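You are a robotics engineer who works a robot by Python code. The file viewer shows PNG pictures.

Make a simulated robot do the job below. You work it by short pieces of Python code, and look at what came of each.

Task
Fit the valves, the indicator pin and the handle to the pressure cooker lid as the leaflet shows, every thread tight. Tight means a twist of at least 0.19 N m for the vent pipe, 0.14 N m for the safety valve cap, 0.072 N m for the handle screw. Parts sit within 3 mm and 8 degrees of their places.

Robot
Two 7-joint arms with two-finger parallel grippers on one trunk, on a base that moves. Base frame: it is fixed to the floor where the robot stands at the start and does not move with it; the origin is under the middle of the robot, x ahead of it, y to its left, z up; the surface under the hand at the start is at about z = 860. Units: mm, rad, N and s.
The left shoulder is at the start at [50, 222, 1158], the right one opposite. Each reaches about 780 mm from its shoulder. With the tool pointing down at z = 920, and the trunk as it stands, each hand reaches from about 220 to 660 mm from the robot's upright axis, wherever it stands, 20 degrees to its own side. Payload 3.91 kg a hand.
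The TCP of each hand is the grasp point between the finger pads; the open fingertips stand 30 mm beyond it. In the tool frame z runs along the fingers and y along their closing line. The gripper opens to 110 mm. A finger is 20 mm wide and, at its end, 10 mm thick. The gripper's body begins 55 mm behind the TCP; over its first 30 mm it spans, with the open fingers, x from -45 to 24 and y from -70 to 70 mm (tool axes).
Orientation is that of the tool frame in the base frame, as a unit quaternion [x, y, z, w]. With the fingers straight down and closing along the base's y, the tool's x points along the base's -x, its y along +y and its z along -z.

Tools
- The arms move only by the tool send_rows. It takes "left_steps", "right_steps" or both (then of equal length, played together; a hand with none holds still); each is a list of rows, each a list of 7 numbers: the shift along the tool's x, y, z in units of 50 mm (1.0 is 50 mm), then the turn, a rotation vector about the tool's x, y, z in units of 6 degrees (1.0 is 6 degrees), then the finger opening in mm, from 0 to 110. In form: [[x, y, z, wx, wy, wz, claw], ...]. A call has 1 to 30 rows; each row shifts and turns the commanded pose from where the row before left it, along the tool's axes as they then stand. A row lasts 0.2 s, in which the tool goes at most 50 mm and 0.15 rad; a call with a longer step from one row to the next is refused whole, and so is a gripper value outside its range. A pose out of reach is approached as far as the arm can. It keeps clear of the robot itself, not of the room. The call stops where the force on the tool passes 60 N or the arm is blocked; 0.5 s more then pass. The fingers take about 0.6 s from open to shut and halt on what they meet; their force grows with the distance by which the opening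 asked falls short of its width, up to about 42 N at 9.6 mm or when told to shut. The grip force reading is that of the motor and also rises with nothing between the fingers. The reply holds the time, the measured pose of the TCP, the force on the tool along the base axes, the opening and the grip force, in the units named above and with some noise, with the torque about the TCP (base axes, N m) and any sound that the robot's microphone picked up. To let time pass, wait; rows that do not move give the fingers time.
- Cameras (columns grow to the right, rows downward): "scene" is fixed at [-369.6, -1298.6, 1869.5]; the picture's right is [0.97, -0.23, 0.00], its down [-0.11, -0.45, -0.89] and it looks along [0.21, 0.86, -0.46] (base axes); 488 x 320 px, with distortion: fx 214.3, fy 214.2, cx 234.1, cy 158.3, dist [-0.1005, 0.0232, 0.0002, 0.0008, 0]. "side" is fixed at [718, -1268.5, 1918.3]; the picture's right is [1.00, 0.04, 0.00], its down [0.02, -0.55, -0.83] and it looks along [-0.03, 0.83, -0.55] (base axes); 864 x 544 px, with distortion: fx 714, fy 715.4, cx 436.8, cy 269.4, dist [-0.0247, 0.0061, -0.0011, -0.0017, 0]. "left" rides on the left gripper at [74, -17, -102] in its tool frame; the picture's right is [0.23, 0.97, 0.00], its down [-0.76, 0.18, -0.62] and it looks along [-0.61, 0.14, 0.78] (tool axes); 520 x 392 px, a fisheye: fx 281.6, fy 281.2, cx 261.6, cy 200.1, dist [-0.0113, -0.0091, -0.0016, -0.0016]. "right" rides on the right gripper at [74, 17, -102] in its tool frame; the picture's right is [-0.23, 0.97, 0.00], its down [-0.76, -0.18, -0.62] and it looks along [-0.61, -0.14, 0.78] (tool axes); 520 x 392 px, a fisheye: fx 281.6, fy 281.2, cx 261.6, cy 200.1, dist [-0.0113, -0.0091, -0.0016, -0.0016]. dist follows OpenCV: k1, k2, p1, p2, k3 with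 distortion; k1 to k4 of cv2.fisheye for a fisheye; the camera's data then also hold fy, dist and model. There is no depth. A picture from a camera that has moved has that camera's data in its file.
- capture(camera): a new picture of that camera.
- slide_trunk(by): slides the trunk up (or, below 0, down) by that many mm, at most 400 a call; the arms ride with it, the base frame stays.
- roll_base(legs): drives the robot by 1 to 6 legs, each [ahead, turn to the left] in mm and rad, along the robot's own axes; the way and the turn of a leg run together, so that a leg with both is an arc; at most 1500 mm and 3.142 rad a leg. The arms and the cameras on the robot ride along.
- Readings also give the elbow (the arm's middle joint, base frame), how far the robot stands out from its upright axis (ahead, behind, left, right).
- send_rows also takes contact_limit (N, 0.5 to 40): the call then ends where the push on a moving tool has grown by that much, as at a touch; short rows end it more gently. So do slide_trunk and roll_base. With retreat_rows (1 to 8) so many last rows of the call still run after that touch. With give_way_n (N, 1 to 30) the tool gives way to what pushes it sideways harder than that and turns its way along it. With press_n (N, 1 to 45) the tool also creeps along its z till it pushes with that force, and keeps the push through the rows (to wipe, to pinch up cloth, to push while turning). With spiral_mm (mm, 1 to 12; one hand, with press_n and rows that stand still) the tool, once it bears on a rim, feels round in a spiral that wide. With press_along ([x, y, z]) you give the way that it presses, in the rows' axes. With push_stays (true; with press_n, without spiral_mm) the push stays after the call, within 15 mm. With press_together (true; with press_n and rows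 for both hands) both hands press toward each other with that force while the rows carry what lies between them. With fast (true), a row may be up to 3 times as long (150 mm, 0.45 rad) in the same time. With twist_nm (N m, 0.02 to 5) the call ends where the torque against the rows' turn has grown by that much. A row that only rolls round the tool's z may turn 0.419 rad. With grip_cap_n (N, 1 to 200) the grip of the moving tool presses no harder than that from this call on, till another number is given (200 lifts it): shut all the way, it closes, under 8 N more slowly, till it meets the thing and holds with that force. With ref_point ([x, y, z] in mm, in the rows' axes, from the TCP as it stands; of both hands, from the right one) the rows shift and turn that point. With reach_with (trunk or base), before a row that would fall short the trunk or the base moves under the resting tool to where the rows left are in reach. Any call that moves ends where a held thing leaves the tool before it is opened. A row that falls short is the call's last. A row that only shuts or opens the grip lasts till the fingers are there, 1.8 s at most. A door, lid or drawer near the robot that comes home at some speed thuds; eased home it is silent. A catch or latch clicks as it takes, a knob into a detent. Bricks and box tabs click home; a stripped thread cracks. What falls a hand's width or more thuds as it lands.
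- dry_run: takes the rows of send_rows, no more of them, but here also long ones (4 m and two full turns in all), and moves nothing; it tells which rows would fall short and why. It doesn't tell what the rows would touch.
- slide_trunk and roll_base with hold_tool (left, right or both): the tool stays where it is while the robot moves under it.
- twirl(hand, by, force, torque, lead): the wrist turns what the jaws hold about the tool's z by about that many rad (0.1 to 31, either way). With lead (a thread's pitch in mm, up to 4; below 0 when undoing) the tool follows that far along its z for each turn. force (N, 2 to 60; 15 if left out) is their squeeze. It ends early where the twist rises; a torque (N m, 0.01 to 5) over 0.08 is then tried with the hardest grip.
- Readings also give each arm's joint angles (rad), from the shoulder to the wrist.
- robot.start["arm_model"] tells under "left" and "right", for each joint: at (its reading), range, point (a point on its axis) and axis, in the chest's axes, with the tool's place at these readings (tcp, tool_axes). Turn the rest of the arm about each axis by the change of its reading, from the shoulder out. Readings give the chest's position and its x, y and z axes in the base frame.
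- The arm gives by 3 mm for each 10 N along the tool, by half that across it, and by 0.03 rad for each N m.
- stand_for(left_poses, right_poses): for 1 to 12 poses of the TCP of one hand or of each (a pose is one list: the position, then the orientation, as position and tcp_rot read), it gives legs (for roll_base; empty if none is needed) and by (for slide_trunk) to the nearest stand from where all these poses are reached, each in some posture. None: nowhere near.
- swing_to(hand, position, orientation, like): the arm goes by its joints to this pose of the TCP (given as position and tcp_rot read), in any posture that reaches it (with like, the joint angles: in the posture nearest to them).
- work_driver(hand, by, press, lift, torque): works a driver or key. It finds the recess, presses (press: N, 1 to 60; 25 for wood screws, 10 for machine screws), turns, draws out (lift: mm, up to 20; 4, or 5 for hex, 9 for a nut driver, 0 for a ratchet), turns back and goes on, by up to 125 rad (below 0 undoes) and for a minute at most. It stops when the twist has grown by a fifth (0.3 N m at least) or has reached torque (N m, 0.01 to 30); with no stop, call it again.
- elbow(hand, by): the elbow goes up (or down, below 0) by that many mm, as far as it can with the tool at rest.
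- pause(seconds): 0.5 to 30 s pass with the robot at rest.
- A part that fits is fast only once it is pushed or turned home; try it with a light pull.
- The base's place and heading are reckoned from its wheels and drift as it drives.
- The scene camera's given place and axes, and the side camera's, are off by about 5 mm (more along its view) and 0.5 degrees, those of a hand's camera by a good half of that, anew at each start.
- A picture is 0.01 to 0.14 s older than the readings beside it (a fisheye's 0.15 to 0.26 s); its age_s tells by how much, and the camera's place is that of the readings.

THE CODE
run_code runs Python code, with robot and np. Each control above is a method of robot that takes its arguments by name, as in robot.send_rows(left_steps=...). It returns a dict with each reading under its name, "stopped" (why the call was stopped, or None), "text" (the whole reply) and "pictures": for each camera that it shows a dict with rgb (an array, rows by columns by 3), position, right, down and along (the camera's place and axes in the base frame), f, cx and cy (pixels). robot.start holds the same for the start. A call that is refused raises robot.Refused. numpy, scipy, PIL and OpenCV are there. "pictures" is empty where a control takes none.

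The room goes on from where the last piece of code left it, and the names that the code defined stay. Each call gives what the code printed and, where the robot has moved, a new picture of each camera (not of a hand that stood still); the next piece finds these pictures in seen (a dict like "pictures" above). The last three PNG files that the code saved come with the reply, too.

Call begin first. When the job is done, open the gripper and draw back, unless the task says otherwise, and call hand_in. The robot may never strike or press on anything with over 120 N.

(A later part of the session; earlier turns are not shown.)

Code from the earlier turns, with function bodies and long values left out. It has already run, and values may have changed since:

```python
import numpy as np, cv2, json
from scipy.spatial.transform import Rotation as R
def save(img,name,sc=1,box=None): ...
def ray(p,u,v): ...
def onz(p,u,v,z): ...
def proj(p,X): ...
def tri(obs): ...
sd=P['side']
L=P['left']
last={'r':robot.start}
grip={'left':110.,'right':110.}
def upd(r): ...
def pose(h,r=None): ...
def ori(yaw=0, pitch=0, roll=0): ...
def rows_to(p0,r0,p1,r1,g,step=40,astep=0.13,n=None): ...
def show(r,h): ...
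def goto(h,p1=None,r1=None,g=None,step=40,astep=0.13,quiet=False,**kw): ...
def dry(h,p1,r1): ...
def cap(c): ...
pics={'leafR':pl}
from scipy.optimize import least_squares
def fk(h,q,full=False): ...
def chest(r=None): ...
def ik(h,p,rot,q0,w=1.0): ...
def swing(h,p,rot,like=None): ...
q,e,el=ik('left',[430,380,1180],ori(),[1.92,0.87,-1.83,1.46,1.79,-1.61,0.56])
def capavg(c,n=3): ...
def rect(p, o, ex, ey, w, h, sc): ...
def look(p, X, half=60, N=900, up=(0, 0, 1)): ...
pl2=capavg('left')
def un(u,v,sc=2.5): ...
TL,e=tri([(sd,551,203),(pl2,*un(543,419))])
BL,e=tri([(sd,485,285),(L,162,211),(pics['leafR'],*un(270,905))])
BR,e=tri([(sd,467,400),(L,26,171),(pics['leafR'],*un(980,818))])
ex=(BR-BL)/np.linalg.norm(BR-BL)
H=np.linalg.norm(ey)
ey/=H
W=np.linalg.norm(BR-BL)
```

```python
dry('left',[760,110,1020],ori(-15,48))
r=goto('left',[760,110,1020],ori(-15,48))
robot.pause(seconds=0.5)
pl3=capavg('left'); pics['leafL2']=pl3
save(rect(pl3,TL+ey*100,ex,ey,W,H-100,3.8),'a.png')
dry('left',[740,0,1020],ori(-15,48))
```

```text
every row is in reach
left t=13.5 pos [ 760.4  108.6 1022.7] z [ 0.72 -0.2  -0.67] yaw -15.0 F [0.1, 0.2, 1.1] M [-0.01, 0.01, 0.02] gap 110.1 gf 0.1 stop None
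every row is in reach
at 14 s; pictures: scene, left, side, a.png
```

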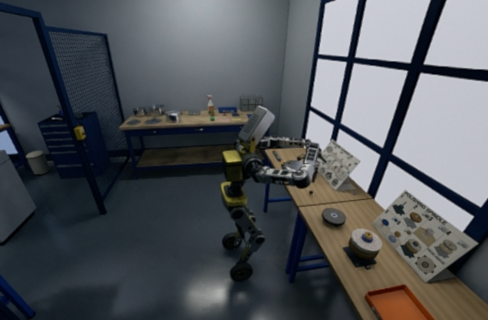

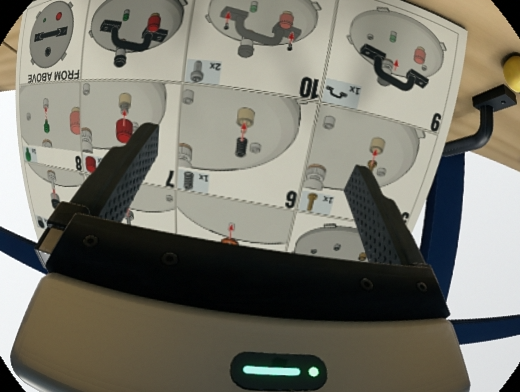

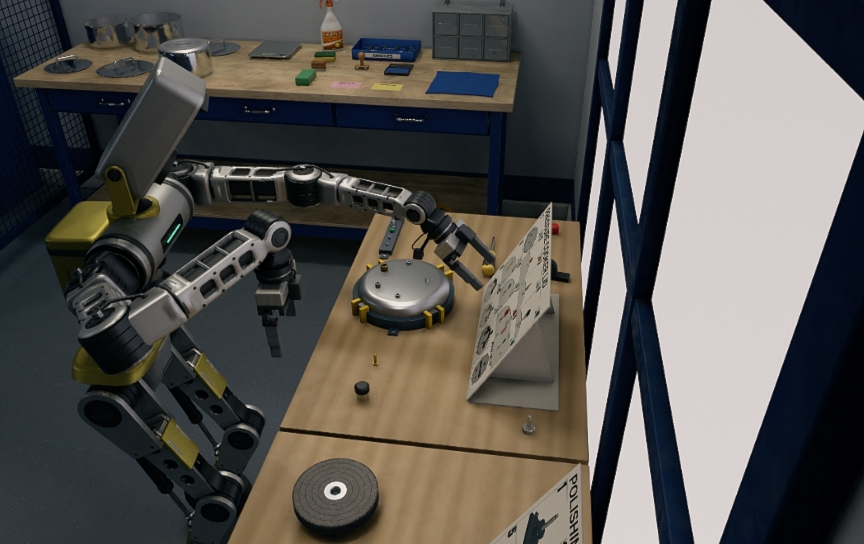

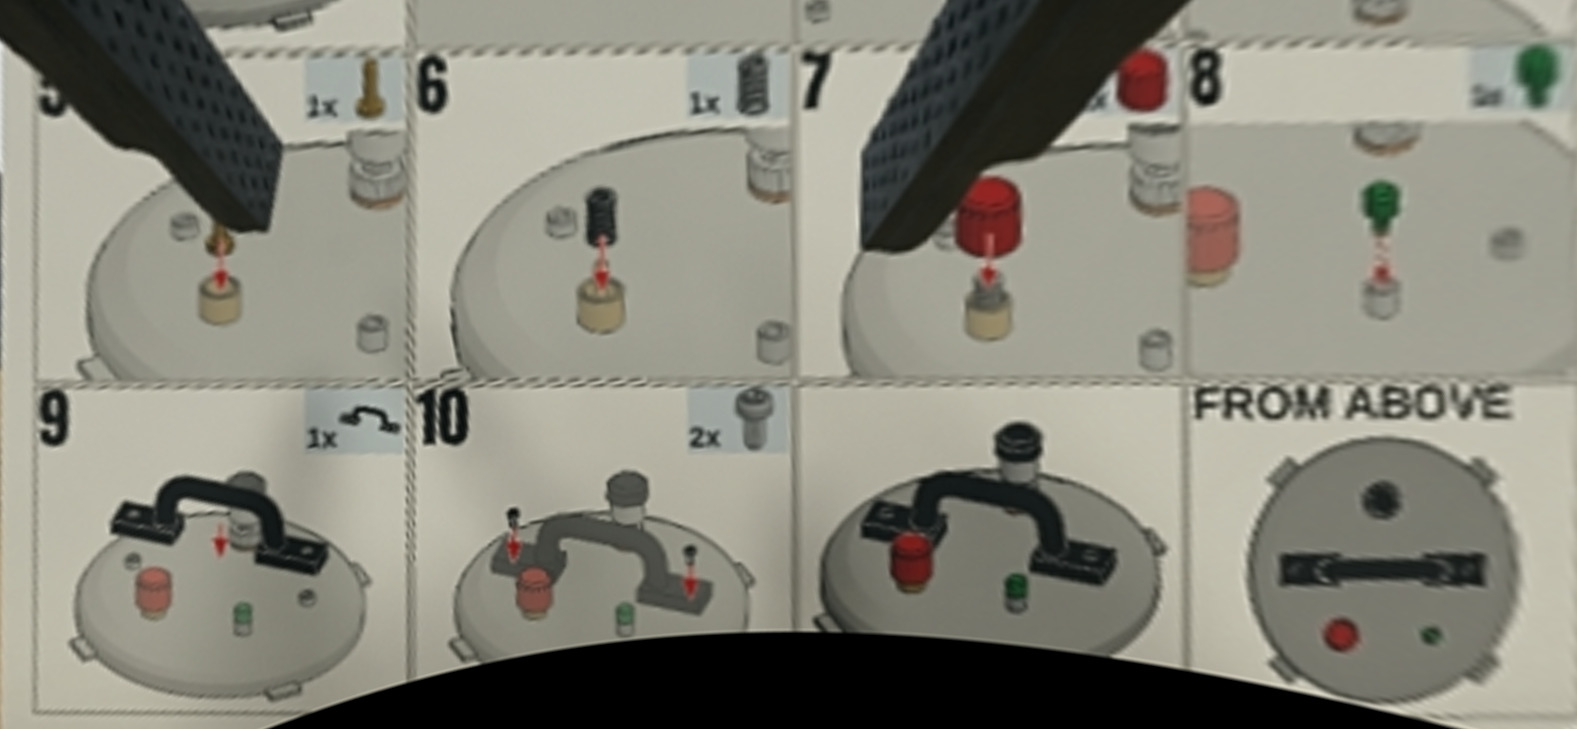

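```python
r=goto('left',[600,200,1080],ori(0,15))
r=goto('left',[560,200,1010],ori(0,0))
upd(robot.pause(seconds=0.5))
p=capavg('left'); pics['lid0']=p
print(p['position'],last['r']['left_position'])
def top(p,cx,cy,z,half=140,N=1000):
    # top view: up = +x, right = -y
    return rect(p,[cx+half,cy+half,z],[0,-1,0],[-1,0,0],2*half,2*half,N/(2*half))
save(np.rot90(p['rgb'],2).copy(),'a.png',2.5)
save(top(p,585,180,920),'b.png')
```

```text
left t=15.5 pos [ 597.5  199.6 1082.8] z [ 0.26  0.01 -0.96] yaw 0.2 F [0.2, -0.2, -0.2] M [-0.01, 0.02, -0.01] gap 110.1 gf 0.1 stop None
left t=16.6 pos [ 558.7  200.2 1010.2] z [-0.  0. -1.] yaw 0.2 F [0.1, 0.0, 1.0] M [-0.01, -0.03, 0.02] gap 110.1 gf 0.1 stop None
[ 485.7  181.9 1112.6] [558.7, 200.3, 1009.9]
at 17 s; pictures: scene, left, side, a.png, b.png
```

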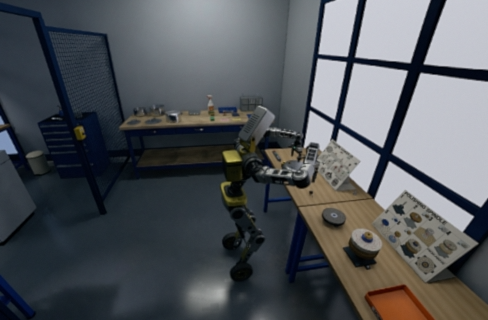

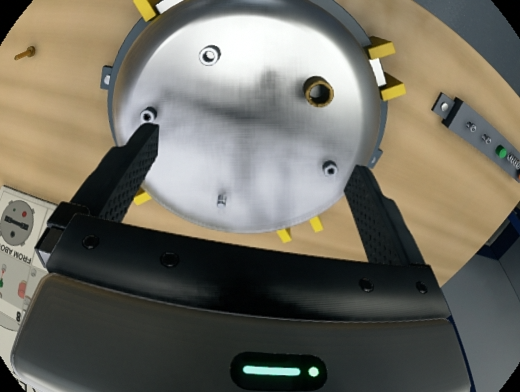

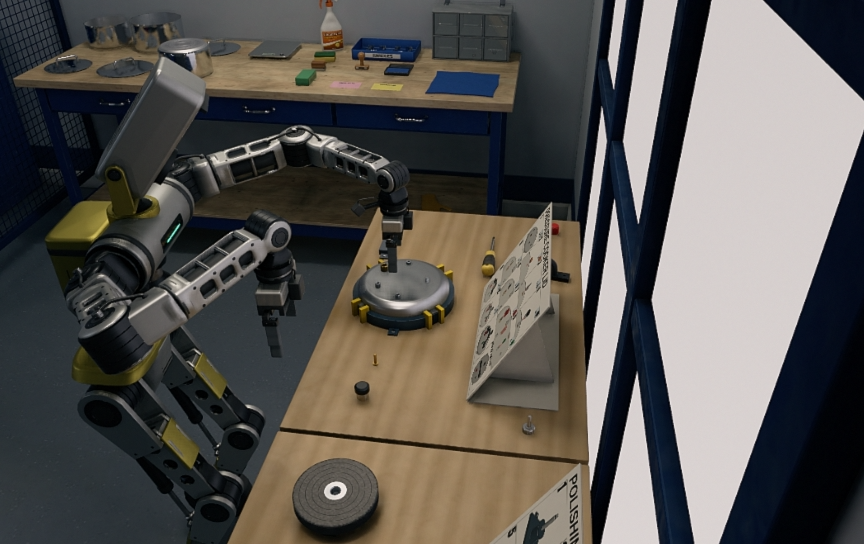

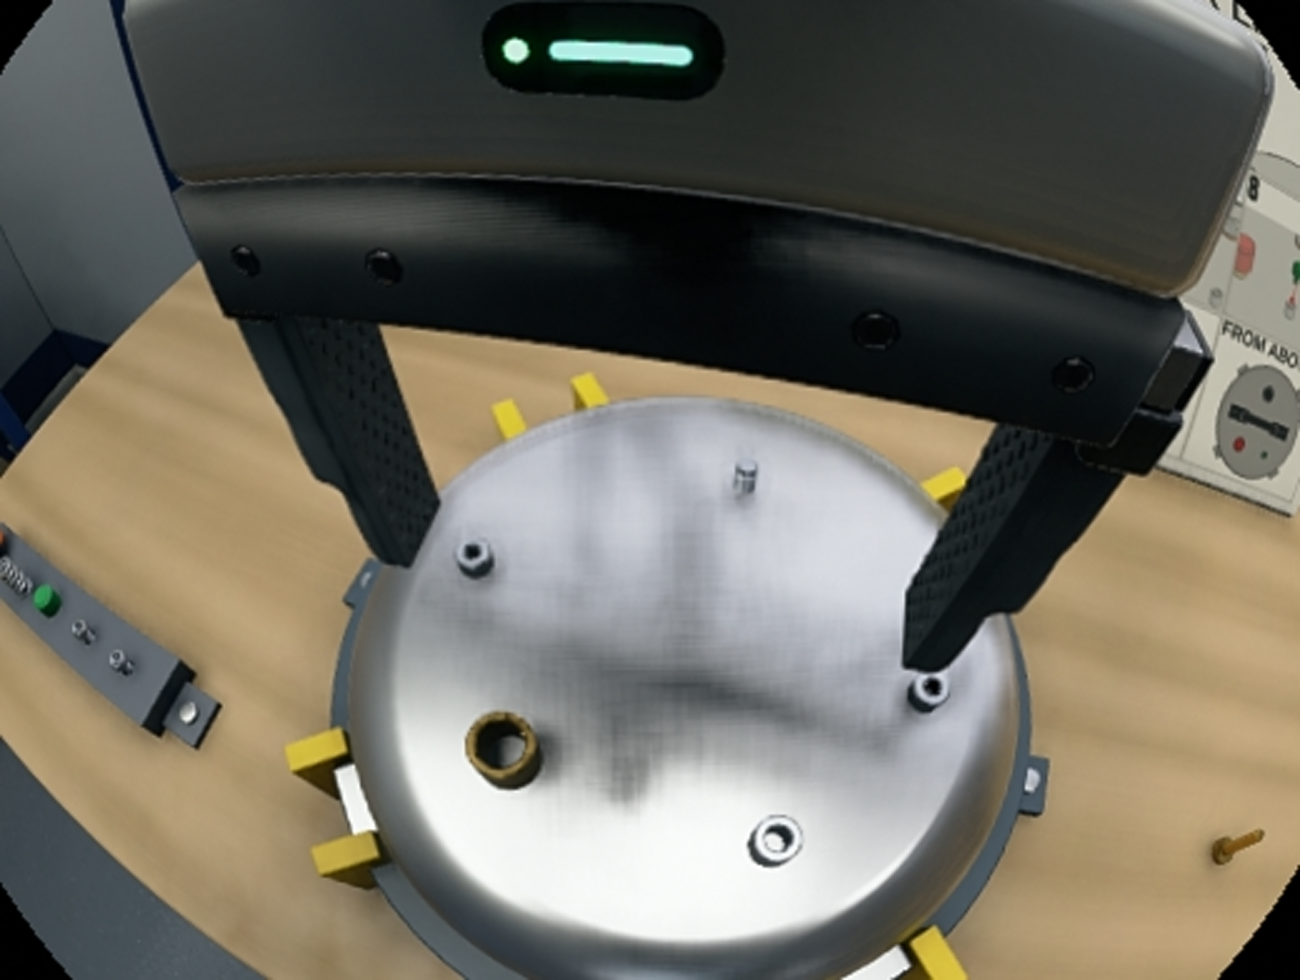

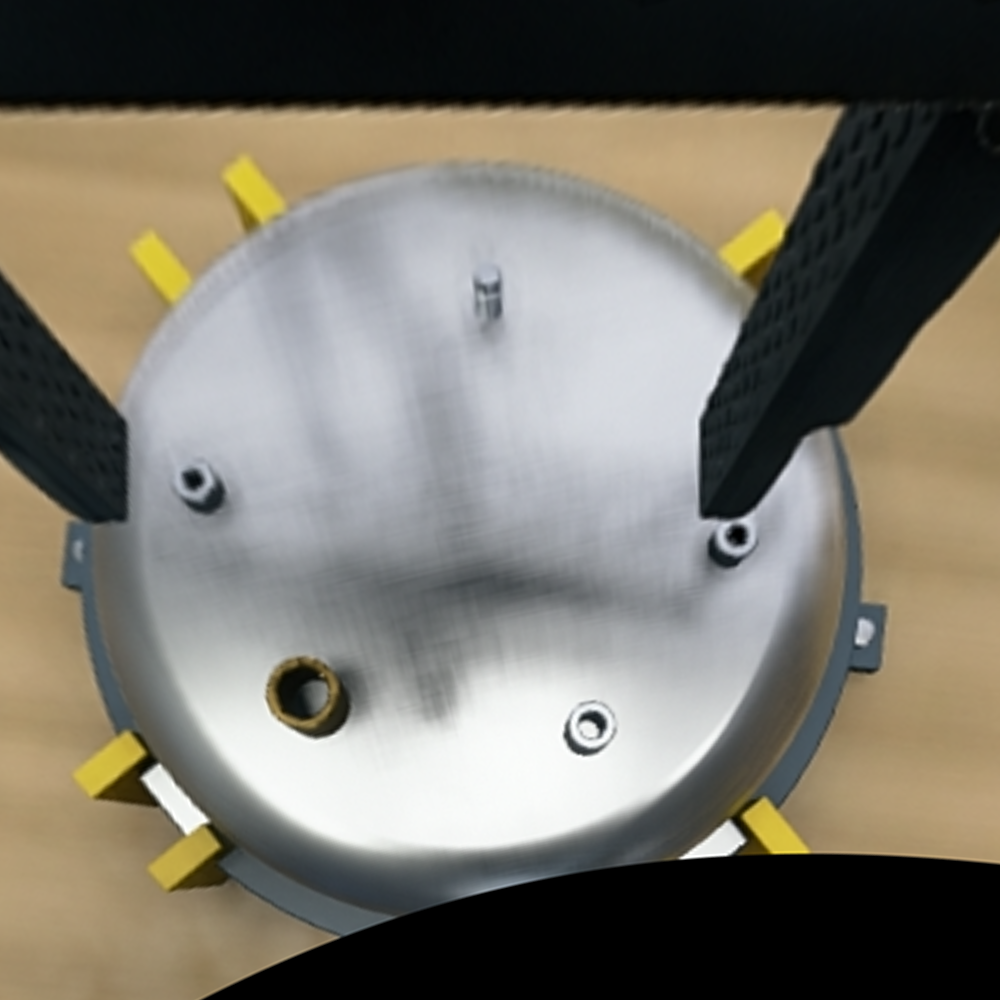

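```python
import pickle
MOUNT={}
def snap(h,n=3,wait=0.6):
    rs=[];ps=[]
    upd(robot.pause(seconds=wait))
    for i in range(n):
        r=robot.capture(camera=h); ps.append(r['pictures'][h]); rs.append(r)
    p=dict(ps[-1]); p['rgb']=np.mean([x['rgb'].astype(float) for x in ps],0).round().astype(np.uint8)
    for k in ['position','right','down','along']:
        p[k]=np.mean([x[k] for x in ps],0)
    p['hand']=h
    rr=[x for x in rs if h+'_position' in x]+[last['r']]
    p['tcp']=np.mean([x[h+'_position'] for x in rr],0)
    p['rot']=R.from_quat([x[h+'_tcp_rot'] for x in rr]).mean()
    p['nr']=len(rr)
    return p
views=[]
p=snap('left'); views.append(p); print(p['nr'],p['tcp'],p['position'])
C=np.array([575,180,925.])
def viewpose(C,yaw,pitch,dist=85,back=15,roll=0):
    o=ori(yaw,pitch,roll); return C-o.apply([0,0,1])*dist+o.apply([1,0,0])*back,o
for yaw,pitch,d in [(-45,0,85),(-90,0,85),(-90,15,100),(-45,-15,110),(0,25,100),(45,0,85),(90,0,90),(45,15,110)]:
    pp,o=viewpose(C,yaw,pitch,d)
    rows=rows_to(*pose('left'),pp,o,110,100,0.3)
    t=robot.dry_run(left_steps=rows)['text']
    if 'every row' not in t: print(yaw,pitch,t); continue
    goto('left',pp,o); views.append(snap('left'))
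tiles=[cv2.resize(top(v,580,180,924,110,450),(450,450)) for v in views]
while len(tiles)%3: tiles.append(np.zeros_like(tiles[0]))
save(np.vstack([np.hstack(tiles[i:i+3]) for i in range(0,len(tiles),3)]),'a.png')
```

```text
1 [ 558.8  200.4 1010. ] [ 485.7  182.  1112.8]
left t=19.5 pos [ 564.3  190.6 1009.1] z [-0. -0. -1.] yaw -45.2 F [-0.2, 0.1, -0.6] M [-0.02, 0.0, -0.02] gap 110.1 gf 0.0 stop None
left t=21.8 pos [ 576.2  195.3 1010.8] z [-0.01 -0.   -1.  ] yaw -90.0 F [-0.5, 0.4, -0.1] M [0.0, 0.01, 0.03] gap 110.1 gf 0.1 stop None
left t=23.3 pos [ 575.   221.  1015.4] z [ 0.01 -0.26 -0.97] yaw -90.5 F [-0.1, 0.4, -1.1] M [0.0, -0.02, 0.03] gap 110.1 gf 0.0 stop None
left t=25.9 pos [ 586.6  169.1 1035.1] z [-0.18  0.18 -0.96] yaw -45.1 F [0.0, 0.3, 0.0] M [-0.05, -0.03, -0.02] gap 110.1 gf 0.1 stop None
left t=28.8 pos [ 519.   180.  1009.6] z [ 0.42  0.   -0.91] yaw 0.2 F [-0.4, 0.9, 0.1] M [0.0, 0.02, 0.01] gap 110.1 gf 0.0 stop None
left t=31.1 pos [ 563.3  172.9 1008. ] z [-0.   -0.01 -1.  ] yaw 44.9 F [-0.5, 0.3, -0.2] M [0.03, 0.01, 0.01] gap 110.1 gf 0.0 stop None
left t=33.6 pos [ 574.8  164.1 1016.8] z [-0.  0. -1.] yaw 90.0 F [0.1, 0.0, -0.1] M [-0.02, -0.01, 0.01] gap 110.1 gf 0.0 stop None
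left t=35.9 pos [ 546.   146.3 1026.8] z [ 0.19  0.18 -0.96] yaw 44.9 F [-0.1, -0.2, -0.1] M [0.03, -0.02, 0.01] gap 110.1 gf 0.0 stop None
at 37 s; pictures: scene, left, side, a.png
```

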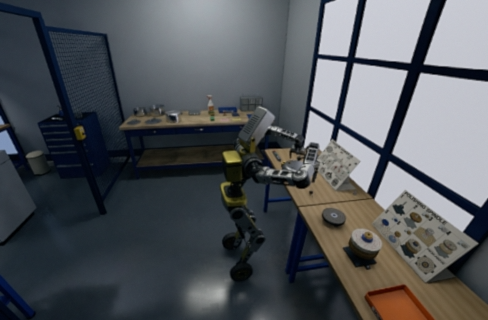

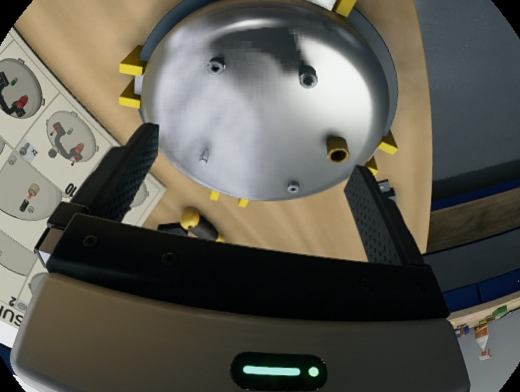

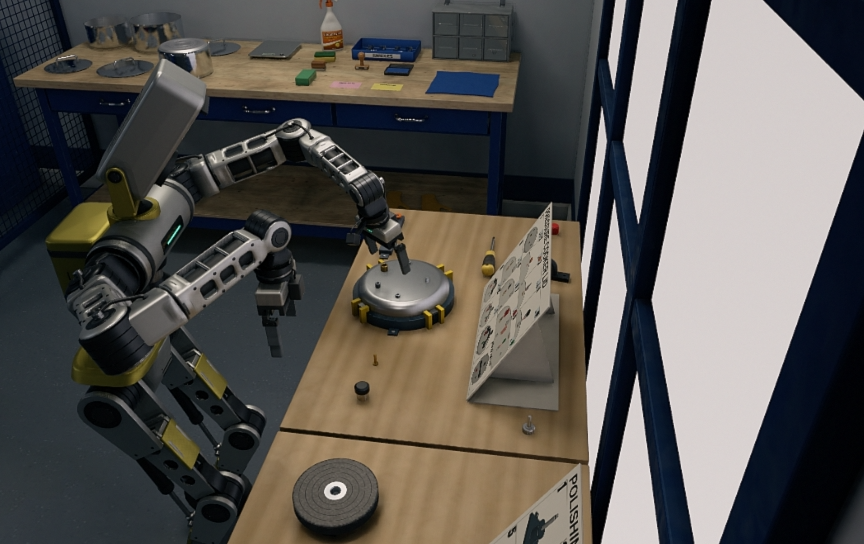

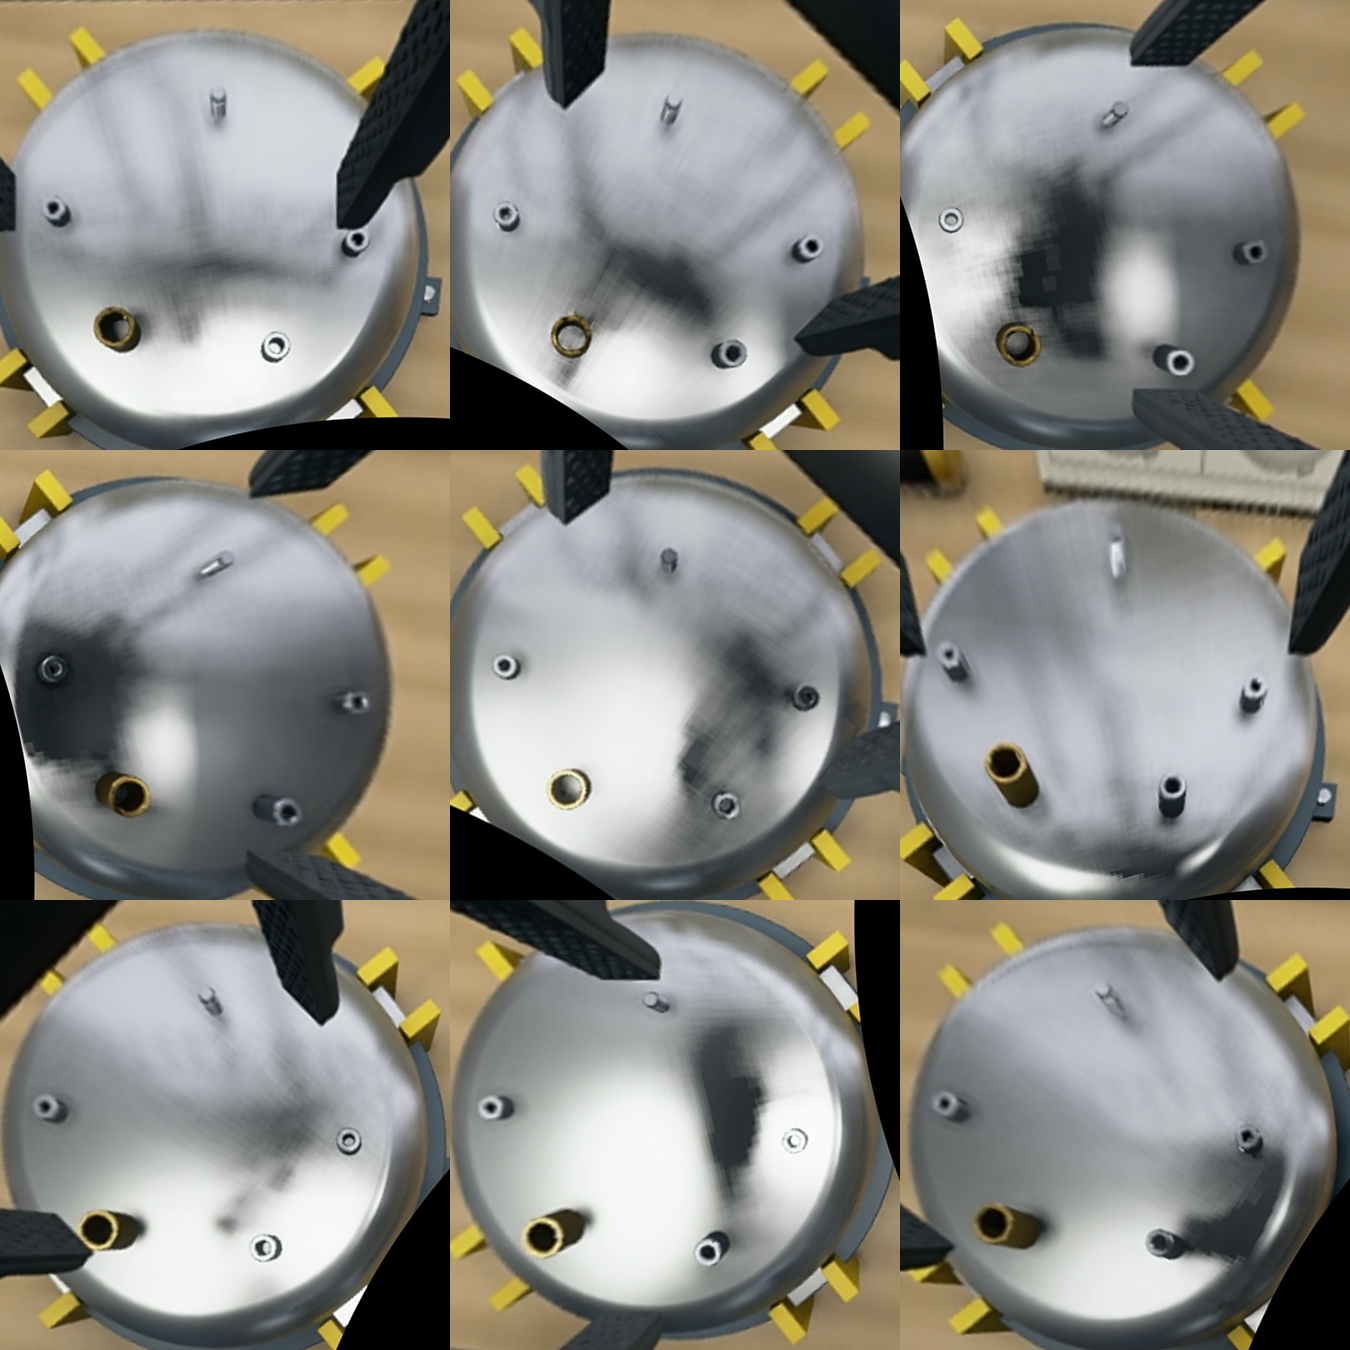

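```python
names=['bL','bR','brass','pin','stud']
picks=[[(54,208),(357,240),(114,327),(276,346),(218,94)],
[(56,214),(361,246),(121,336),(282,353),(223,102)],
[(51,219),(356,252),(120,345),(280,362),(221,108)],
[(54,217),(357,251),(129,345),(286,361),(225,108)],
[(56,216),(356,247),(117,339),(276,354),(219,105)],
[(49,205),(355,235),(105,311),(274,337),(217,85)],
[(46,206),(349,240),(98,329),(264,347),(206,94)],
[(42,207),(345,240),(93,337),(259,352),(202,100)],
[(46,203),(349,237),(93,323),(259,343),(204,91)]]
obs=[]
for i,(v,pk) in enumerate(zip(views,picks)):
    for j,(u,w) in enumerate(pk):
        X=[580+110-(w+.5)*220/450,180+110-(u+.5)*220/450,924]
        obs.append((i,j,proj(v,X)[0]))
def camR(p): return np.array([p['right'],p['down'],p['along']]).T
def corr(p,x):
    Rc=R.from_matrix(camR(p)).as_matrix(); q=dict(p)
    q['position']=np.array(p['position'])+Rc@x[:3]
    R2=Rc@R.from_rotvec(x[3:6]).as_matrix()
    q['right'],q['down'],q['along']=R2.T
    if len(x)>6:
        q['f']=p['f']*(1+x[6]); q['fy']=p['fy']*(1+x[6])
    return q
def BA(views,obs,X0,nx=6,sig=0.3):
    def f(z):
        x=z[:nx];X=z[nx:].reshape(-1,3)
        cv=[corr(v,x) for v in views]
        res=[(proj(cv[i],X[j])[0]-uv)/sig for i,j,uv in obs]
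        return np.r_[np.concatenate(res),x[:3]/3,x[3:6]/0.006,x[6:nx]/0.01]
    s_=least_squares(f,np.r_[np.zeros(nx),np.ravel(X0)],loss='soft_l1',x_scale='jac')
    cov=np.linalg.inv(s_.jac.T@s_.jac)
    res=f(s_.x)[:2*len(obs)].reshape(-1,2)*sig
    return s_.x[:nx],s_.x[nx:].reshape(-1,3),res,np.sqrt(np.diag(cov))
X0=np.array([[588,265,924],[572,117,924],[527,235,930],[520,155,924],[642,185,924.]])
x,X,res,sd_=BA(views,obs,X0)
print(x[:3],np.degrees(x[3:6]));print(X);print(res.std(0),sd_[:3],np.degrees(sd_[3:6]),sd_[6:])
print(res.reshape(9,10))
CAL={'left':x}
def patch(p,X,half=12,N=150): return top(p,X[0],X[1],X[2],half,N)
def cross(im,c=(255,0,0)):
    im=im.copy();h,w=im.shape[:2]
    for a,b in [((w//2,0),(w//2,h//8)),((w//2,h-1),(w//2,h-h//8)),((0,h//2),(w//8,h//2)),((w-1,h//2),(w-w//8,h//2))]: cv2.line(im,a,b,c,1)
    im[h//2-1:h//2+1,w//2-1:w//2+1]=c
    return im
save(np.vstack([np.hstack([cross(patch(corr(v,x),X[j],14,170)) for v in views]) for j in range(5)]),'a.png')
```

```text
[ 1.86 -0.97  3.08] [0.21 0.29 0.05]
[[585.1  264.33 925.63]
 [569.88 120.26 925.84]
 [526.55 233.31 934.65]
 [518.55 159.28 931.1 ]
 [635.71 186.19 929.7 ]]
[0.76 0.47] [0.81 0.69 1.43] [0.15 0.24 0.21] [0.44 0.58 0.46 0.33 0.43 0.48 0.39 0.47 0.42 0.44 0.31 0.45 0.46 0.31 0.45]
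[[ 0.09  0.04  0.22  0.01  0.33  0.28  0.29 -0.03  0.01 -0.05]
 [ 0.76  0.02  1.56 -0.51  2.01  0.9   1.46 -0.47  1.21  0.1 ]
 [ 0.09  1.3   0.55  0.22 -0.24  1.02  0.25  0.38 -0.54 -0.18]
 [-0.9  -0.43 -0.15  0.47 -0.3  -0.19 -0.55  0.08 -0.26  0.12]
 [ 0.66  0.34 -0.01  0.14  0.77 -0.16 -0.34 -0.78  0.11 -0.48]
 [-1.57 -0.05 -0.76 -0.62 -1.47 -0.73  0.08  0.38  0.3   0.74]
 [-0.6  -0.29 -1.56  0.13 -0.86 -0.38 -0.98 -0.25 -0.94 -0.7 ]
 [ 0.37  0.32  0.27  0.31  0.12  0.49  0.04  0.37 -0.19  0.04]
 [ 0.54 -0.13  0.16 -0.08  0.18 -0.12 -0.57 -1.1  -0.36 -0.16]]
at 37 s; pictures: a.png
```

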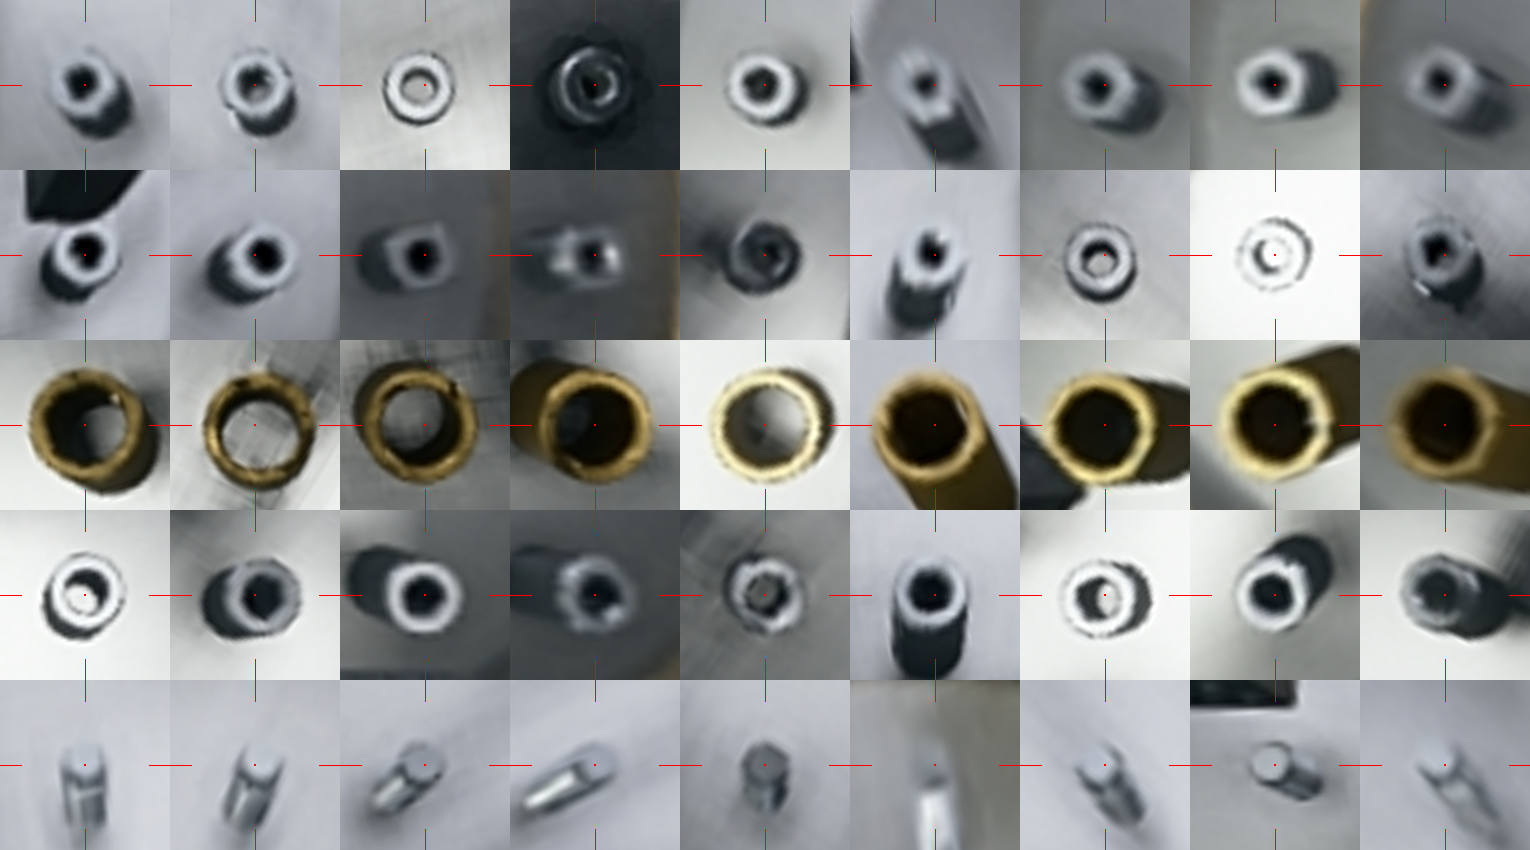

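```python
out=[]
for i in range(8):
    r=upd(robot.pause(seconds=0.5)); c_=robot.capture(camera='left'); p=c_['pictures']['left']
    out.append(np.r_[r['left_position'],p['position'],np.degrees((R.from_matrix(camR(p))*R.from_matrix(camR(views[-1])).inv()).as_rotvec()),np.array(r['left_tcp_rot'])*1000])
print(np.array(out)); print(c_.keys()); print(c_['text'])
x7,X7,res7,sd7=BA(views,obs,X0,nx=7); print(x7[:3],np.degrees(x7[3:6]),x7[6]*100,res7.std(0)); print(X7)
for v in views:
    Rc=R.from_matrix(camR(v)); print(v['rot'].inv().apply(v['position']-v['tcp']),np.degrees((v['rot'].inv()*Rc).as_rotvec()))
```

```text
[[ 546.1   146.3  1026.5   488.7    67.8  1106.9    -0.      0.01    0.01 -379.    916.     50.    122.  ]
 [ 546.1   146.3  1026.5   488.7    67.8  1107.     -0.      0.01    0.01 -379.    916.     50.    122.  ]
 [ 546.1   146.4  1026.5   488.7    67.8  1107.     -0.01    0.      0.01 -379.    916.     50.    122.  ]
 [ 546.1   146.4  1026.6   488.7    67.8  1107.     -0.01    0.      0.01 -379.    916.     50.    122.  ]
 [ 546.1   146.4  1026.5   488.7    67.8  1107.     -0.01    0.01    0.02 -379.    916.     50.    122.  ]
 [ 546.1   146.4  1026.5   488.7    67.8  1107.     -0.01    0.      0.01 -379.    916.     50.    122.  ]
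 [ 546.1   146.4  1026.5   488.7    67.8  1107.     -0.01    0.      0.01 -379.    916.     50.    122.  ]
 [ 546.1   146.4  1026.5   488.7    67.8  1107.     -0.01    0.      0.01 -379.    916.     50.    122.  ]]
dict_keys(['stopped', 'text', 'taken', 'pictures'])
taken
[ 1.88 -1.26  5.23] [0.13 0.27 0.09] -1.0250602257140953 [0.76 0.45]
[[585.11 264.32 925.76]
 [569.8  120.28 925.93]
 [526.59 233.33 934.73]
 [518.56 159.37 931.17]
 [635.76 186.13 929.71]]
[  73.58  -17.9  -102.54] [-32.51 -25.8   73.74]
[  73.57  -17.67 -104.07] [-32.41 -25.72  73.72]
[  74.71  -18.06 -102.41] [-32.54 -25.79  73.91]
[  73.24  -17.74 -102.39] [-32.36 -25.74  73.84]
[  73.94  -16.28 -101.89] [-32.56 -25.78  73.64]
[  75.57  -15.11 -104.32] [-32.44 -25.66  73.78]
[  74.61  -16.35 -103.92] [-32.58 -25.83  73.86]
[  72.93  -16.95 -101.84] [-32.42 -25.71  73.78]
[  71.87  -15.08 -102.74] [-32.47 -25.73  73.8 ]
at 41 s; pictures: scene, side
```

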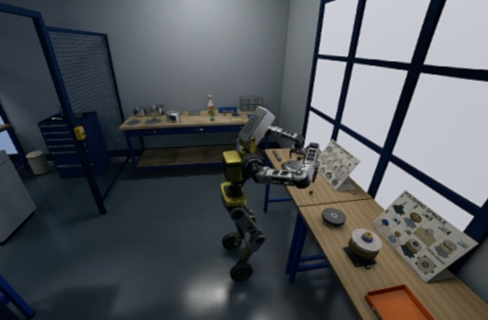

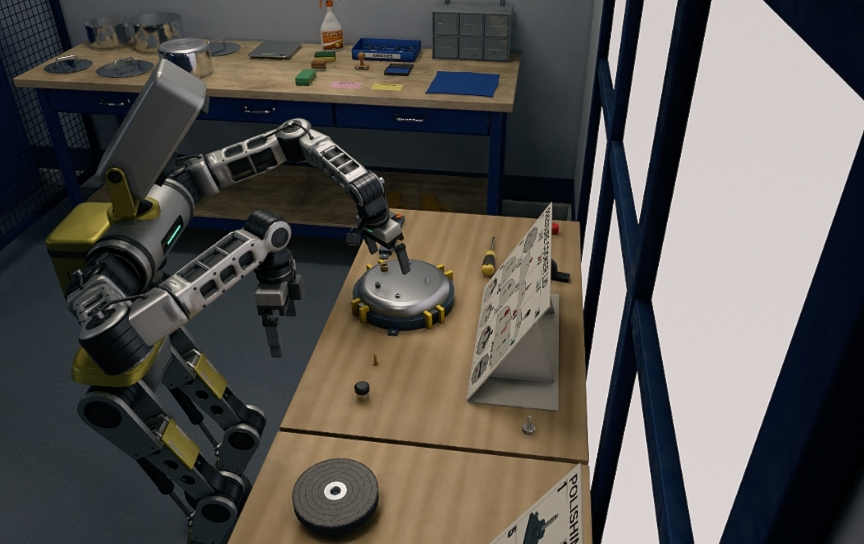

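```python
Rm=R.concatenate([v['rot'].inv()*R.from_matrix(camR(v)) for v in views]).mean(); print(Rm.as_matrix().round(4))
def fromtcp(v,usecamrot=True):
    q=dict(v); rot=R.from_matrix(camR(v))*Rm.inv() if usecamrot else v['rot']
    q['position']=v['tcp']+rot.apply([74,-17,-102.])
    q['right'],q['down'],q['along']=(rot*Rm).as_matrix().T
    return q
for uc in (True,False):
    v2=[fromtcp(v,uc) for v in views]
    x2,X2,res2,sd2=BA(v2,obs,X0); print(x2[:3],np.degrees(x2[3:6]),res2.std(0)); print(X2)
for v,w in zip(views,v2): print(v['position']-w['position'],v['tcp'])
print(last['r']['text'])
```

```text
[[ 0.23 -0.76 -0.61]
 [ 0.97  0.18  0.14]
 [-0.   -0.62  0.78]]
[ -0.69   2.05 -10.41] [-0.16  0.9   0.48] [0.9  1.01]
[[586.32 269.13 926.86]
 [569.77 116.17 926.47]
 [524.06 235.93 935.49]
 [515.8  157.42 932.33]
 [639.76 185.96 930.76]]
[ -0.59   2.51 -11.04] [-0.13  0.92  0.34] [0.92 0.97]
[[586.04 269.28 927.37]
 [569.87 116.14 927.12]
 [523.86 235.87 936.2 ]
 [515.78 157.33 932.78]
 [639.81 186.12 931.29]]
[ 0.42 -0.9   0.54] [ 558.8  200.4 1010. ]
[-0.17 -0.77  2.08] [ 564.2  189.5 1009.5]
[-1.06  0.71  0.41] [ 576.1  195.3 1010.9]
[-0.75 -0.64  0.56] [ 574.9  221.6 1017.2]
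[ 0.53  0.49 -0.12] [ 585.7  167.  1035.8]
[-2.4   1.89  1.44] [ 519.   179.9 1009.8]
[-0.9   0.04  1.91] [ 563.1  172.8 1008.1]
[-0.05  1.07 -0.15] [ 574.8  164.  1016.8]
[-0.04  2.68  1.27] [ 546.1  146.4 1026.6]
time: 40.6
left_position: [546.1, 146.4, 1026.5]
left_tcp_rot: [-0.379, 0.916, 0.05, 0.122]
left_force: [0.0, -0.2, 0.0]
left_mean force: [0.3, -0.02, -0.02]
left_moment: [0.02, 0.0, -0.01]
left_finger_gap: 110.1
left_gripper_force: 0.2
left_joint angles: [1.864, 0.426, -1.84, 1.381, 1.599, -1.517, 1.71]
left_elbow: [319.1, 324.7, 1228.9]
right_position: [399.0, -253.3, 1123.9]
right_tcp_rot: [-0.001, 1.0, 0.0, 0.006]
right_force: [0.1, 0.1, 0.7]
right_mean force: [-0.03, -0.07, -0.04]
right_moment: [0.01, 0.01, 0.0]
right_finger_gap: 110.1
right_gripper_force: 0.1
right_joint angles: [2.103, 0.988, -1.688, 1.857, -1.204, 1.792, -2.25]
right_elbow: [205.8, -459.7, 1244.2]
trunk travel left (down, up): [-396.0, 87.0]
robot x, y, heading: [0.5, 0.7, -0.003]
stands out: [604.0, 293.0, 397.0, 524.0]
chest position: [0.5, 0.5, 1154.1]
chest axes: [[1.0, 0.0, 0.0], [0.0, 1.0, 0.0], [0.0, 0.0, 1.0]]
at 41 s; pictures: none, as the robot has not moved
```

```python
def rel(h,d=(0,0,0),rv=(0,0,0),g=None,n=1,quiet=False,tail=0,**kw):
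    # base-axes shift d (mm) and base-axes rotation vector (deg), relative to the commanded pose
    p0,r0=pose(h)
    if g is not None: grip[h]=g
    r1=R.from_rotvec(np.radians(rv))*r0
    n=max(n,int(np.ceil(np.linalg.norm(d)/40)),int(np.ceil(np.linalg.norm(np.radians(rv))/0.13)))
    rows=rows_to(p0,r0,p0+np.array(d,float),r1,grip[h],n=n)+[[0,0,0,0,0,0,grip[h]]]*tail
    r=upd(robot.send_rows(**{h+'_steps':rows},**kw))
    if not quiet or r['stopped']: show(r,h)
    return r
def fkpos(h,r=None):
    r=r or last['r']; c,cr=chest(r); a,b=fk(h,r[h+'_joint angles']); return cr.apply(a)+c
goto('left',[560,190,1000],ori(0,0))
tv=[]
cum=np.zeros(3)
for d in [(0,0,0),(1,0,0),(1,0,0),(0,1,0),(0,1,0),(0,0,-1),(0,0,-2),(-2,-2,3),(0,40,0),(0,-80,0),(-50,0,0),(0,80,0),(20,-40,60),(30,0,-60)]:
    if any(d): rel('left',d,quiet=True)
    cum+=d
    v=snap('left'); v['fk']=fkpos('left'); v['cum']=cum.copy(); tv.append(v)
    rot=R.from_matrix(camR(v))*Rm.inv()
    print(cum,'tcp',v['tcp']-cum,'cam',v['position']-rot.apply([74,-17,-102.])-cum,'fk',v['fk']-cum,np.degrees((rot*ori().inv()).as_rotvec()),last['r']['chest position'])
```

```text
left t=42.3 pos [560.6 190.7 998.3] z [ 0.01 -0.01 -1.  ] yaw -0.2 F [0.2, -0.7, 0.3] M [0.03, 0.01, 0.01] gap 110.1 gf 0.0 stop None
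[0. 0. 0.] tcp [560.7 191.1 998.5] cam [ 559.56  192.16 1000.59] fk [560.34 191.4  999.52] [-0.21 -0.35  0.18] [0.5, 0.5, 1153.4]
[1. 0. 0.] tcp [ 557.7  192.  1000.5] cam [ 559.59  193.47 1001.04] fk [ 559.92  192.91 1000.66] [-0.17 -0.45  0.06] [0.5, 0.5, 1153.4]
[2. 0. 0.] tcp [ 557.9  192.9 1000.8] cam [ 559.09  193.36 1000.64] fk [ 559.25  192.21 1000.33] [-0.17 -0.45  0.05] [0.5, 0.5, 1153.4]
[2. 1. 0.] tcp [558.7 192.  999. ] cam [ 558.11  193.57 1000.39] fk [559.38 192.36 999.32] [-0.27 -0.36  0.11] [0.5, 0.5, 1153.4]
[2. 2. 0.] tcp [559.5 191.3 999.1] cam [ 558.78  193.34 1001.19] fk [559.66 192.88 999.43] [-0.11 -0.33  0.03] [0.5, 0.5, 1153.4]
[ 2.  2. -1.] tcp [559.1 191.9 999.9] cam [ 558.31  193.06 1000.41] fk [559.61 192.92 999.41] [-0.24 -0.3   0.07] [0.5, 0.5, 1153.4]
[ 2.  2. -3.] tcp [ 557.8  191.7 1000.2] cam [ 556.84  192.54 1000.8 ] fk [ 559.7   192.01 1000.8 ] [-0.19 -0.42  0.06] [0.5, 0.5, 1153.4]
[0. 0. 0.] tcp [558.3 191.3 999.4] cam [ 559.8   192.47 1000.37] fk [559.37 192.42 999.27] [-0.22 -0.41  0.12] [0.5, 0.5, 1153.4]
[ 0. 40.  0.] tcp [558.2 191.6 999.6] cam [ 559.29  191.78 1000.62] fk [558.98 191.89 999.14] [-0.27  0.07  0.28] [0.5, 0.5, 1153.6]
[  0. -40.   0.] tcp [ 558.4  193.3 1003.6] cam [ 558.78  194.19 1004.24] fk [ 559.63  194.35 1003.32] [-0.28 -0.01  0.15] [0.5, 0.5, 1153.6]
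[-50. -40.   0.] tcp [ 559.   193.9 1000.4] cam [ 558.52  193.86 1001.53] fk [558.36 193.26 999.86] [-0.24  0.08  0.14] [-0.2, 0.2, 1154.0]
[-50.  40.   0.] tcp [556.6 191.9 999.5] cam [ 555.46  193.66 1000.48] fk [556.15 193.05 997.59] [-0.17  0.06  0.12] [-0.7, 0.3, 1152.2]
[-30.   0.  60.] tcp [ 557.3  192.2 1001.3] cam [ 557.66  192.09 1000.85] fk [556.2  192.81 998.58] [-0.29  0.05  0.16] [-0.7, 0.3, 1152.2]
[0. 0. 0.] tcp [ 557.9  195.  1000.1] cam [ 558.36  197.11 1002.65] fk [ 557.32  194.47 1001.23] [-0.15  0.16  0.22] [-1.2, -0.7, 1155.7]
at 59 s; pictures: scene, left, side
```

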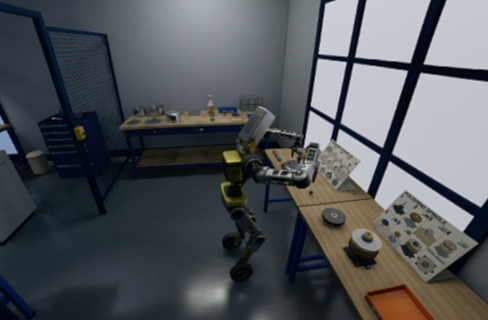

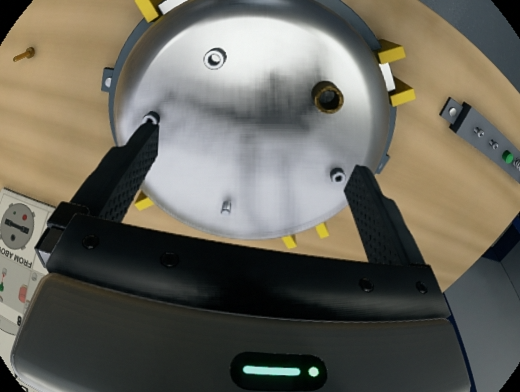

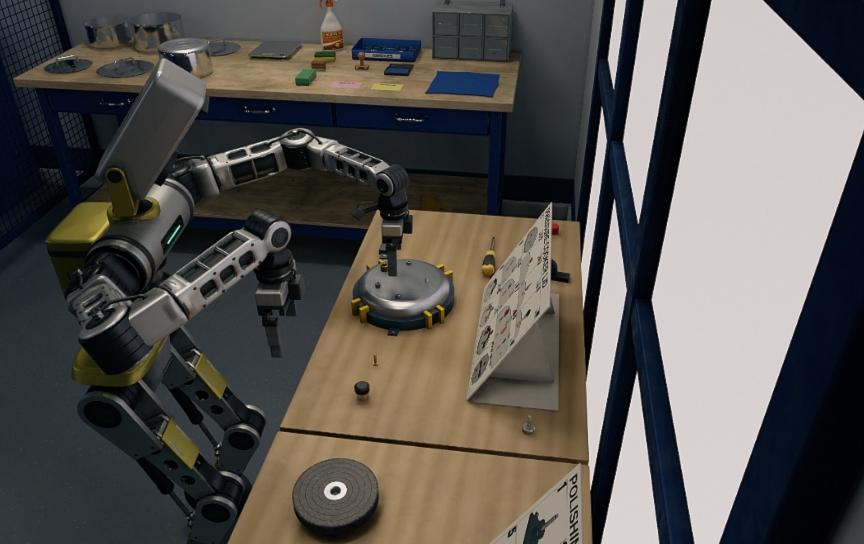

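```python
from scipy.ndimage import map_coordinates, gaussian_filter
from scipy.optimize import minimize
def ring(p,X,r,search=3.0,sign=1,sc=8,chan=None,ret=False):
    half=r+search+3; N=int(2*half*sc); sc_=N/(2*half)
    im=top(p,X[0],X[1],X[2],half,N).astype(float)
    g=im.mean(2) if chan is None else im@np.array(chan,float)
    g=gaussian_filter(g,1.5)
    th=np.linspace(0,2*np.pi,48,endpoint=False); cs,sn=np.cos(th),np.sin(th)
    def score(c):
        c=np.atleast_2d(c)
        a=map_coordinates(g,[c[:,1:2]+(r+.6)*sc_*sn,c[:,0:1]+(r+.6)*sc_*cs],order=1,mode='nearest')
        b=map_coordinates(g,[c[:,1:2]+(r-.6)*sc_*sn,c[:,0:1]+(r-.6)*sc_*cs],order=1,mode='nearest')
        d=(a-b)*sign if sign else np.abs(a-b)
        return (np.sign(d)*np.sqrt(np.abs(d))).mean(1)
    c0=(N-1)/2; gs=np.arange(-search*sc_,search*sc_+1,1.5)
    cc=np.array([(c0+a,c0+b) for a in gs for b in gs]); b=cc[np.argmax(score(cc))]
    o=minimize(lambda c:-score(c)[0],b,method='Nelder-Mead',options={'xatol':.05,'fatol':1e-4,'initial_simplex':[b,b+[1,0],b+[0,1]]})
    Y=np.array([X[0]-(o.x[1]-c0)/sc_,X[1]-(o.x[0]-c0)/sc_,X[2]])
    return Y,-o.fun
RAD=[2.6,2.6,6.9,3.5]
def visible(p,X):
    u,v=proj(p,X)[0]
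    if not(15<u<505 and 12<v<380): return False
    pa=top(p,X[0],X[1],X[2],9,20).mean(2)
    return True
allv=views+tv
obs2=[]
for i,v in enumerate(allv):
    cv=corr(v,x); line=[]
    for j in range(4):
        if not visible(cv,X[j]): line.append(None); continue
        Y,sc=ring(cv,X[j],RAD[j]); line.append((np.round((Y-X[j])[:2],1).tolist(),round(sc,1)))
        if sc>4: obs2.append((i,j,proj(cv,Y)[0]))
    print(i,line)
```

```text
0 [([0.4, 0.5], np.float64(9.8)), ([0.8, -0.4], np.float64(10.6)), ([1.8, 2.0], np.float64(5.8)), ([0.1, 0.0], np.float64(8.6))]
1 [([-0.1, 0.3], np.float64(8.6)), ([-0.3, -1.7], np.float64(10.1)), ([1.2, 0.7], np.float64(3.7)), ([-0.3, -1.3], np.float64(9.5))]
2 [([0.1, 2.1], np.float64(4.3)), ([-0.2, 0.4], np.float64(7.5)), ([0.3, 1.1], np.float64(6.5)), ([-0.3, 0.3], np.float64(10.5))]
3 [([0.1, -0.0], np.float64(5.8)), ([-0.4, 0.8], np.float64(7.1)), ([-0.0, -0.3], np.float64(7.9)), ([0.1, -0.3], np.float64(7.2))]
4 [([0.0, 0.6], np.float64(10.5)), ([-0.5, 0.2], np.float64(5.1)), ([-0.2, -0.3], np.float64(9.9)), ([0.0, -0.2], np.float64(9.0))]
5 [([-0.1, 1.4], np.float64(7.4)), ([0.2, 0.6], np.float64(9.8)), ([-0.3, 1.8], np.float64(8.8)), ([0.5, 0.7], np.float64(10.8))]
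6 [([-0.4, 1.2], np.float64(8.1)), ([-0.7, 0.7], np.float64(5.2)), ([-0.6, 1.1], np.float64(10.8)), ([-0.6, 0.8], np.float64(10.1))]
7 [([0.2, 0.4], np.float64(9.4)), ([-0.5, 1.5], np.float64(4.8)), ([0.2, 0.1], np.float64(10.4)), ([0.1, 0.5], np.float64(11.6))]
8 [([0.5, 0.8], np.float64(7.4)), ([1.0, 1.4], np.float64(8.0)), ([0.3, 0.5], np.float64(7.4)), ([0.6, 1.1], np.float64(7.6))]
9 [([-0.3, 1.3], np.float64(9.5)), ([-0.9, 1.0], np.float64(8.0)), ([-0.7, 0.9], np.float64(8.3)), ([-0.5, 1.1], np.float64(8.2))]
10 [([0.4, 1.5], np.float64(10.0)), ([-0.2, 1.5], np.float64(8.5)), ([0.1, 1.0], np.float64(8.1)), ([0.2, 1.6], np.float64(8.5))]
11 [([0.3, 1.4], np.float64(9.9)), ([-0.2, 1.6], np.float64(8.9)), ([0.1, 1.0], np.float64(8.2)), ([0.2, 1.6], np.float64(9.0))]
12 [([-1.0, 1.5], np.float64(9.8)), ([-1.2, 0.9], np.float64(8.4)), ([-1.1, 0.9], np.float64(8.3)), ([-1.0, 1.2], np.float64(9.0))]
13 [([0.0, 1.9], np.float64(9.7)), ([-0.4, 0.4], np.float64(8.5)), ([-0.5, 1.1], np.float64(7.8)), ([-0.6, 1.2], np.float64(8.5))]
14 [([-0.9, 1.0], np.float64(10.1)), ([-1.4, 0.3], np.float64(9.2)), ([-1.3, 0.3], np.float64(5.4)), ([-1.1, 0.8], np.float64(8.6))]
15 [([-2.2, 1.5], np.float64(9.9)), ([-2.8, 1.2], np.float64(8.1)), ([-2.4, 0.6], np.float64(7.9)), ([-2.4, 1.4], np.float64(8.6))]
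16 [([0.7, 0.6], np.float64(10.2)), ([-0.1, 0.3], np.float64(6.8)), ([0.4, -0.1], np.float64(8.2)), ([0.5, 0.4], np.float64(8.4))]
17 [([-0.2, 1.2], np.float64(9.4)), ([0.4, 0.9], np.float64(10.1)), ([-0.7, 0.4], np.float64(4.6)), ([0.5, 0.8], np.float64(10.3))]
18 [([-1.1, 0.6], np.float64(6.2)), ([-0.5, -0.0], np.float64(9.4)), ([-0.5, -0.2], np.float64(9.3)), ([-0.7, -0.4], np.float64(7.7))]
19 [([-1.7, -0.8], np.float64(4.5)), ([-1.7, -0.4], np.float64(10.6)), ([0.6, -0.8], np.float64(2.4)), ([-1.4, -0.5], np.float64(8.1))]
20 [([-2.3, 2.1], np.float64(9.1)), ([1.4, -0.7], np.float64(0.7)), ([-2.6, 1.8], np.float64(8.5)), ([-2.4, 1.4], np.float64(4.4))]
21 [([-0.4, 0.4], np.float64(9.6)), ([-0.0, -0.5], np.float64(10.5)), ([-0.9, 0.2], np.float64(5.5)), ([-0.4, -0.4], np.float64(8.0))]
22 [([0.1, 2.9], np.float64(9.8)), ([-1.0, 1.7], np.float64(7.1)), ([-0.7, 1.9], np.float64(5.5)), ([-0.5, 2.1], np.float64(8.6))]
at 59 s; pictures: none, as the robot has not moved
```

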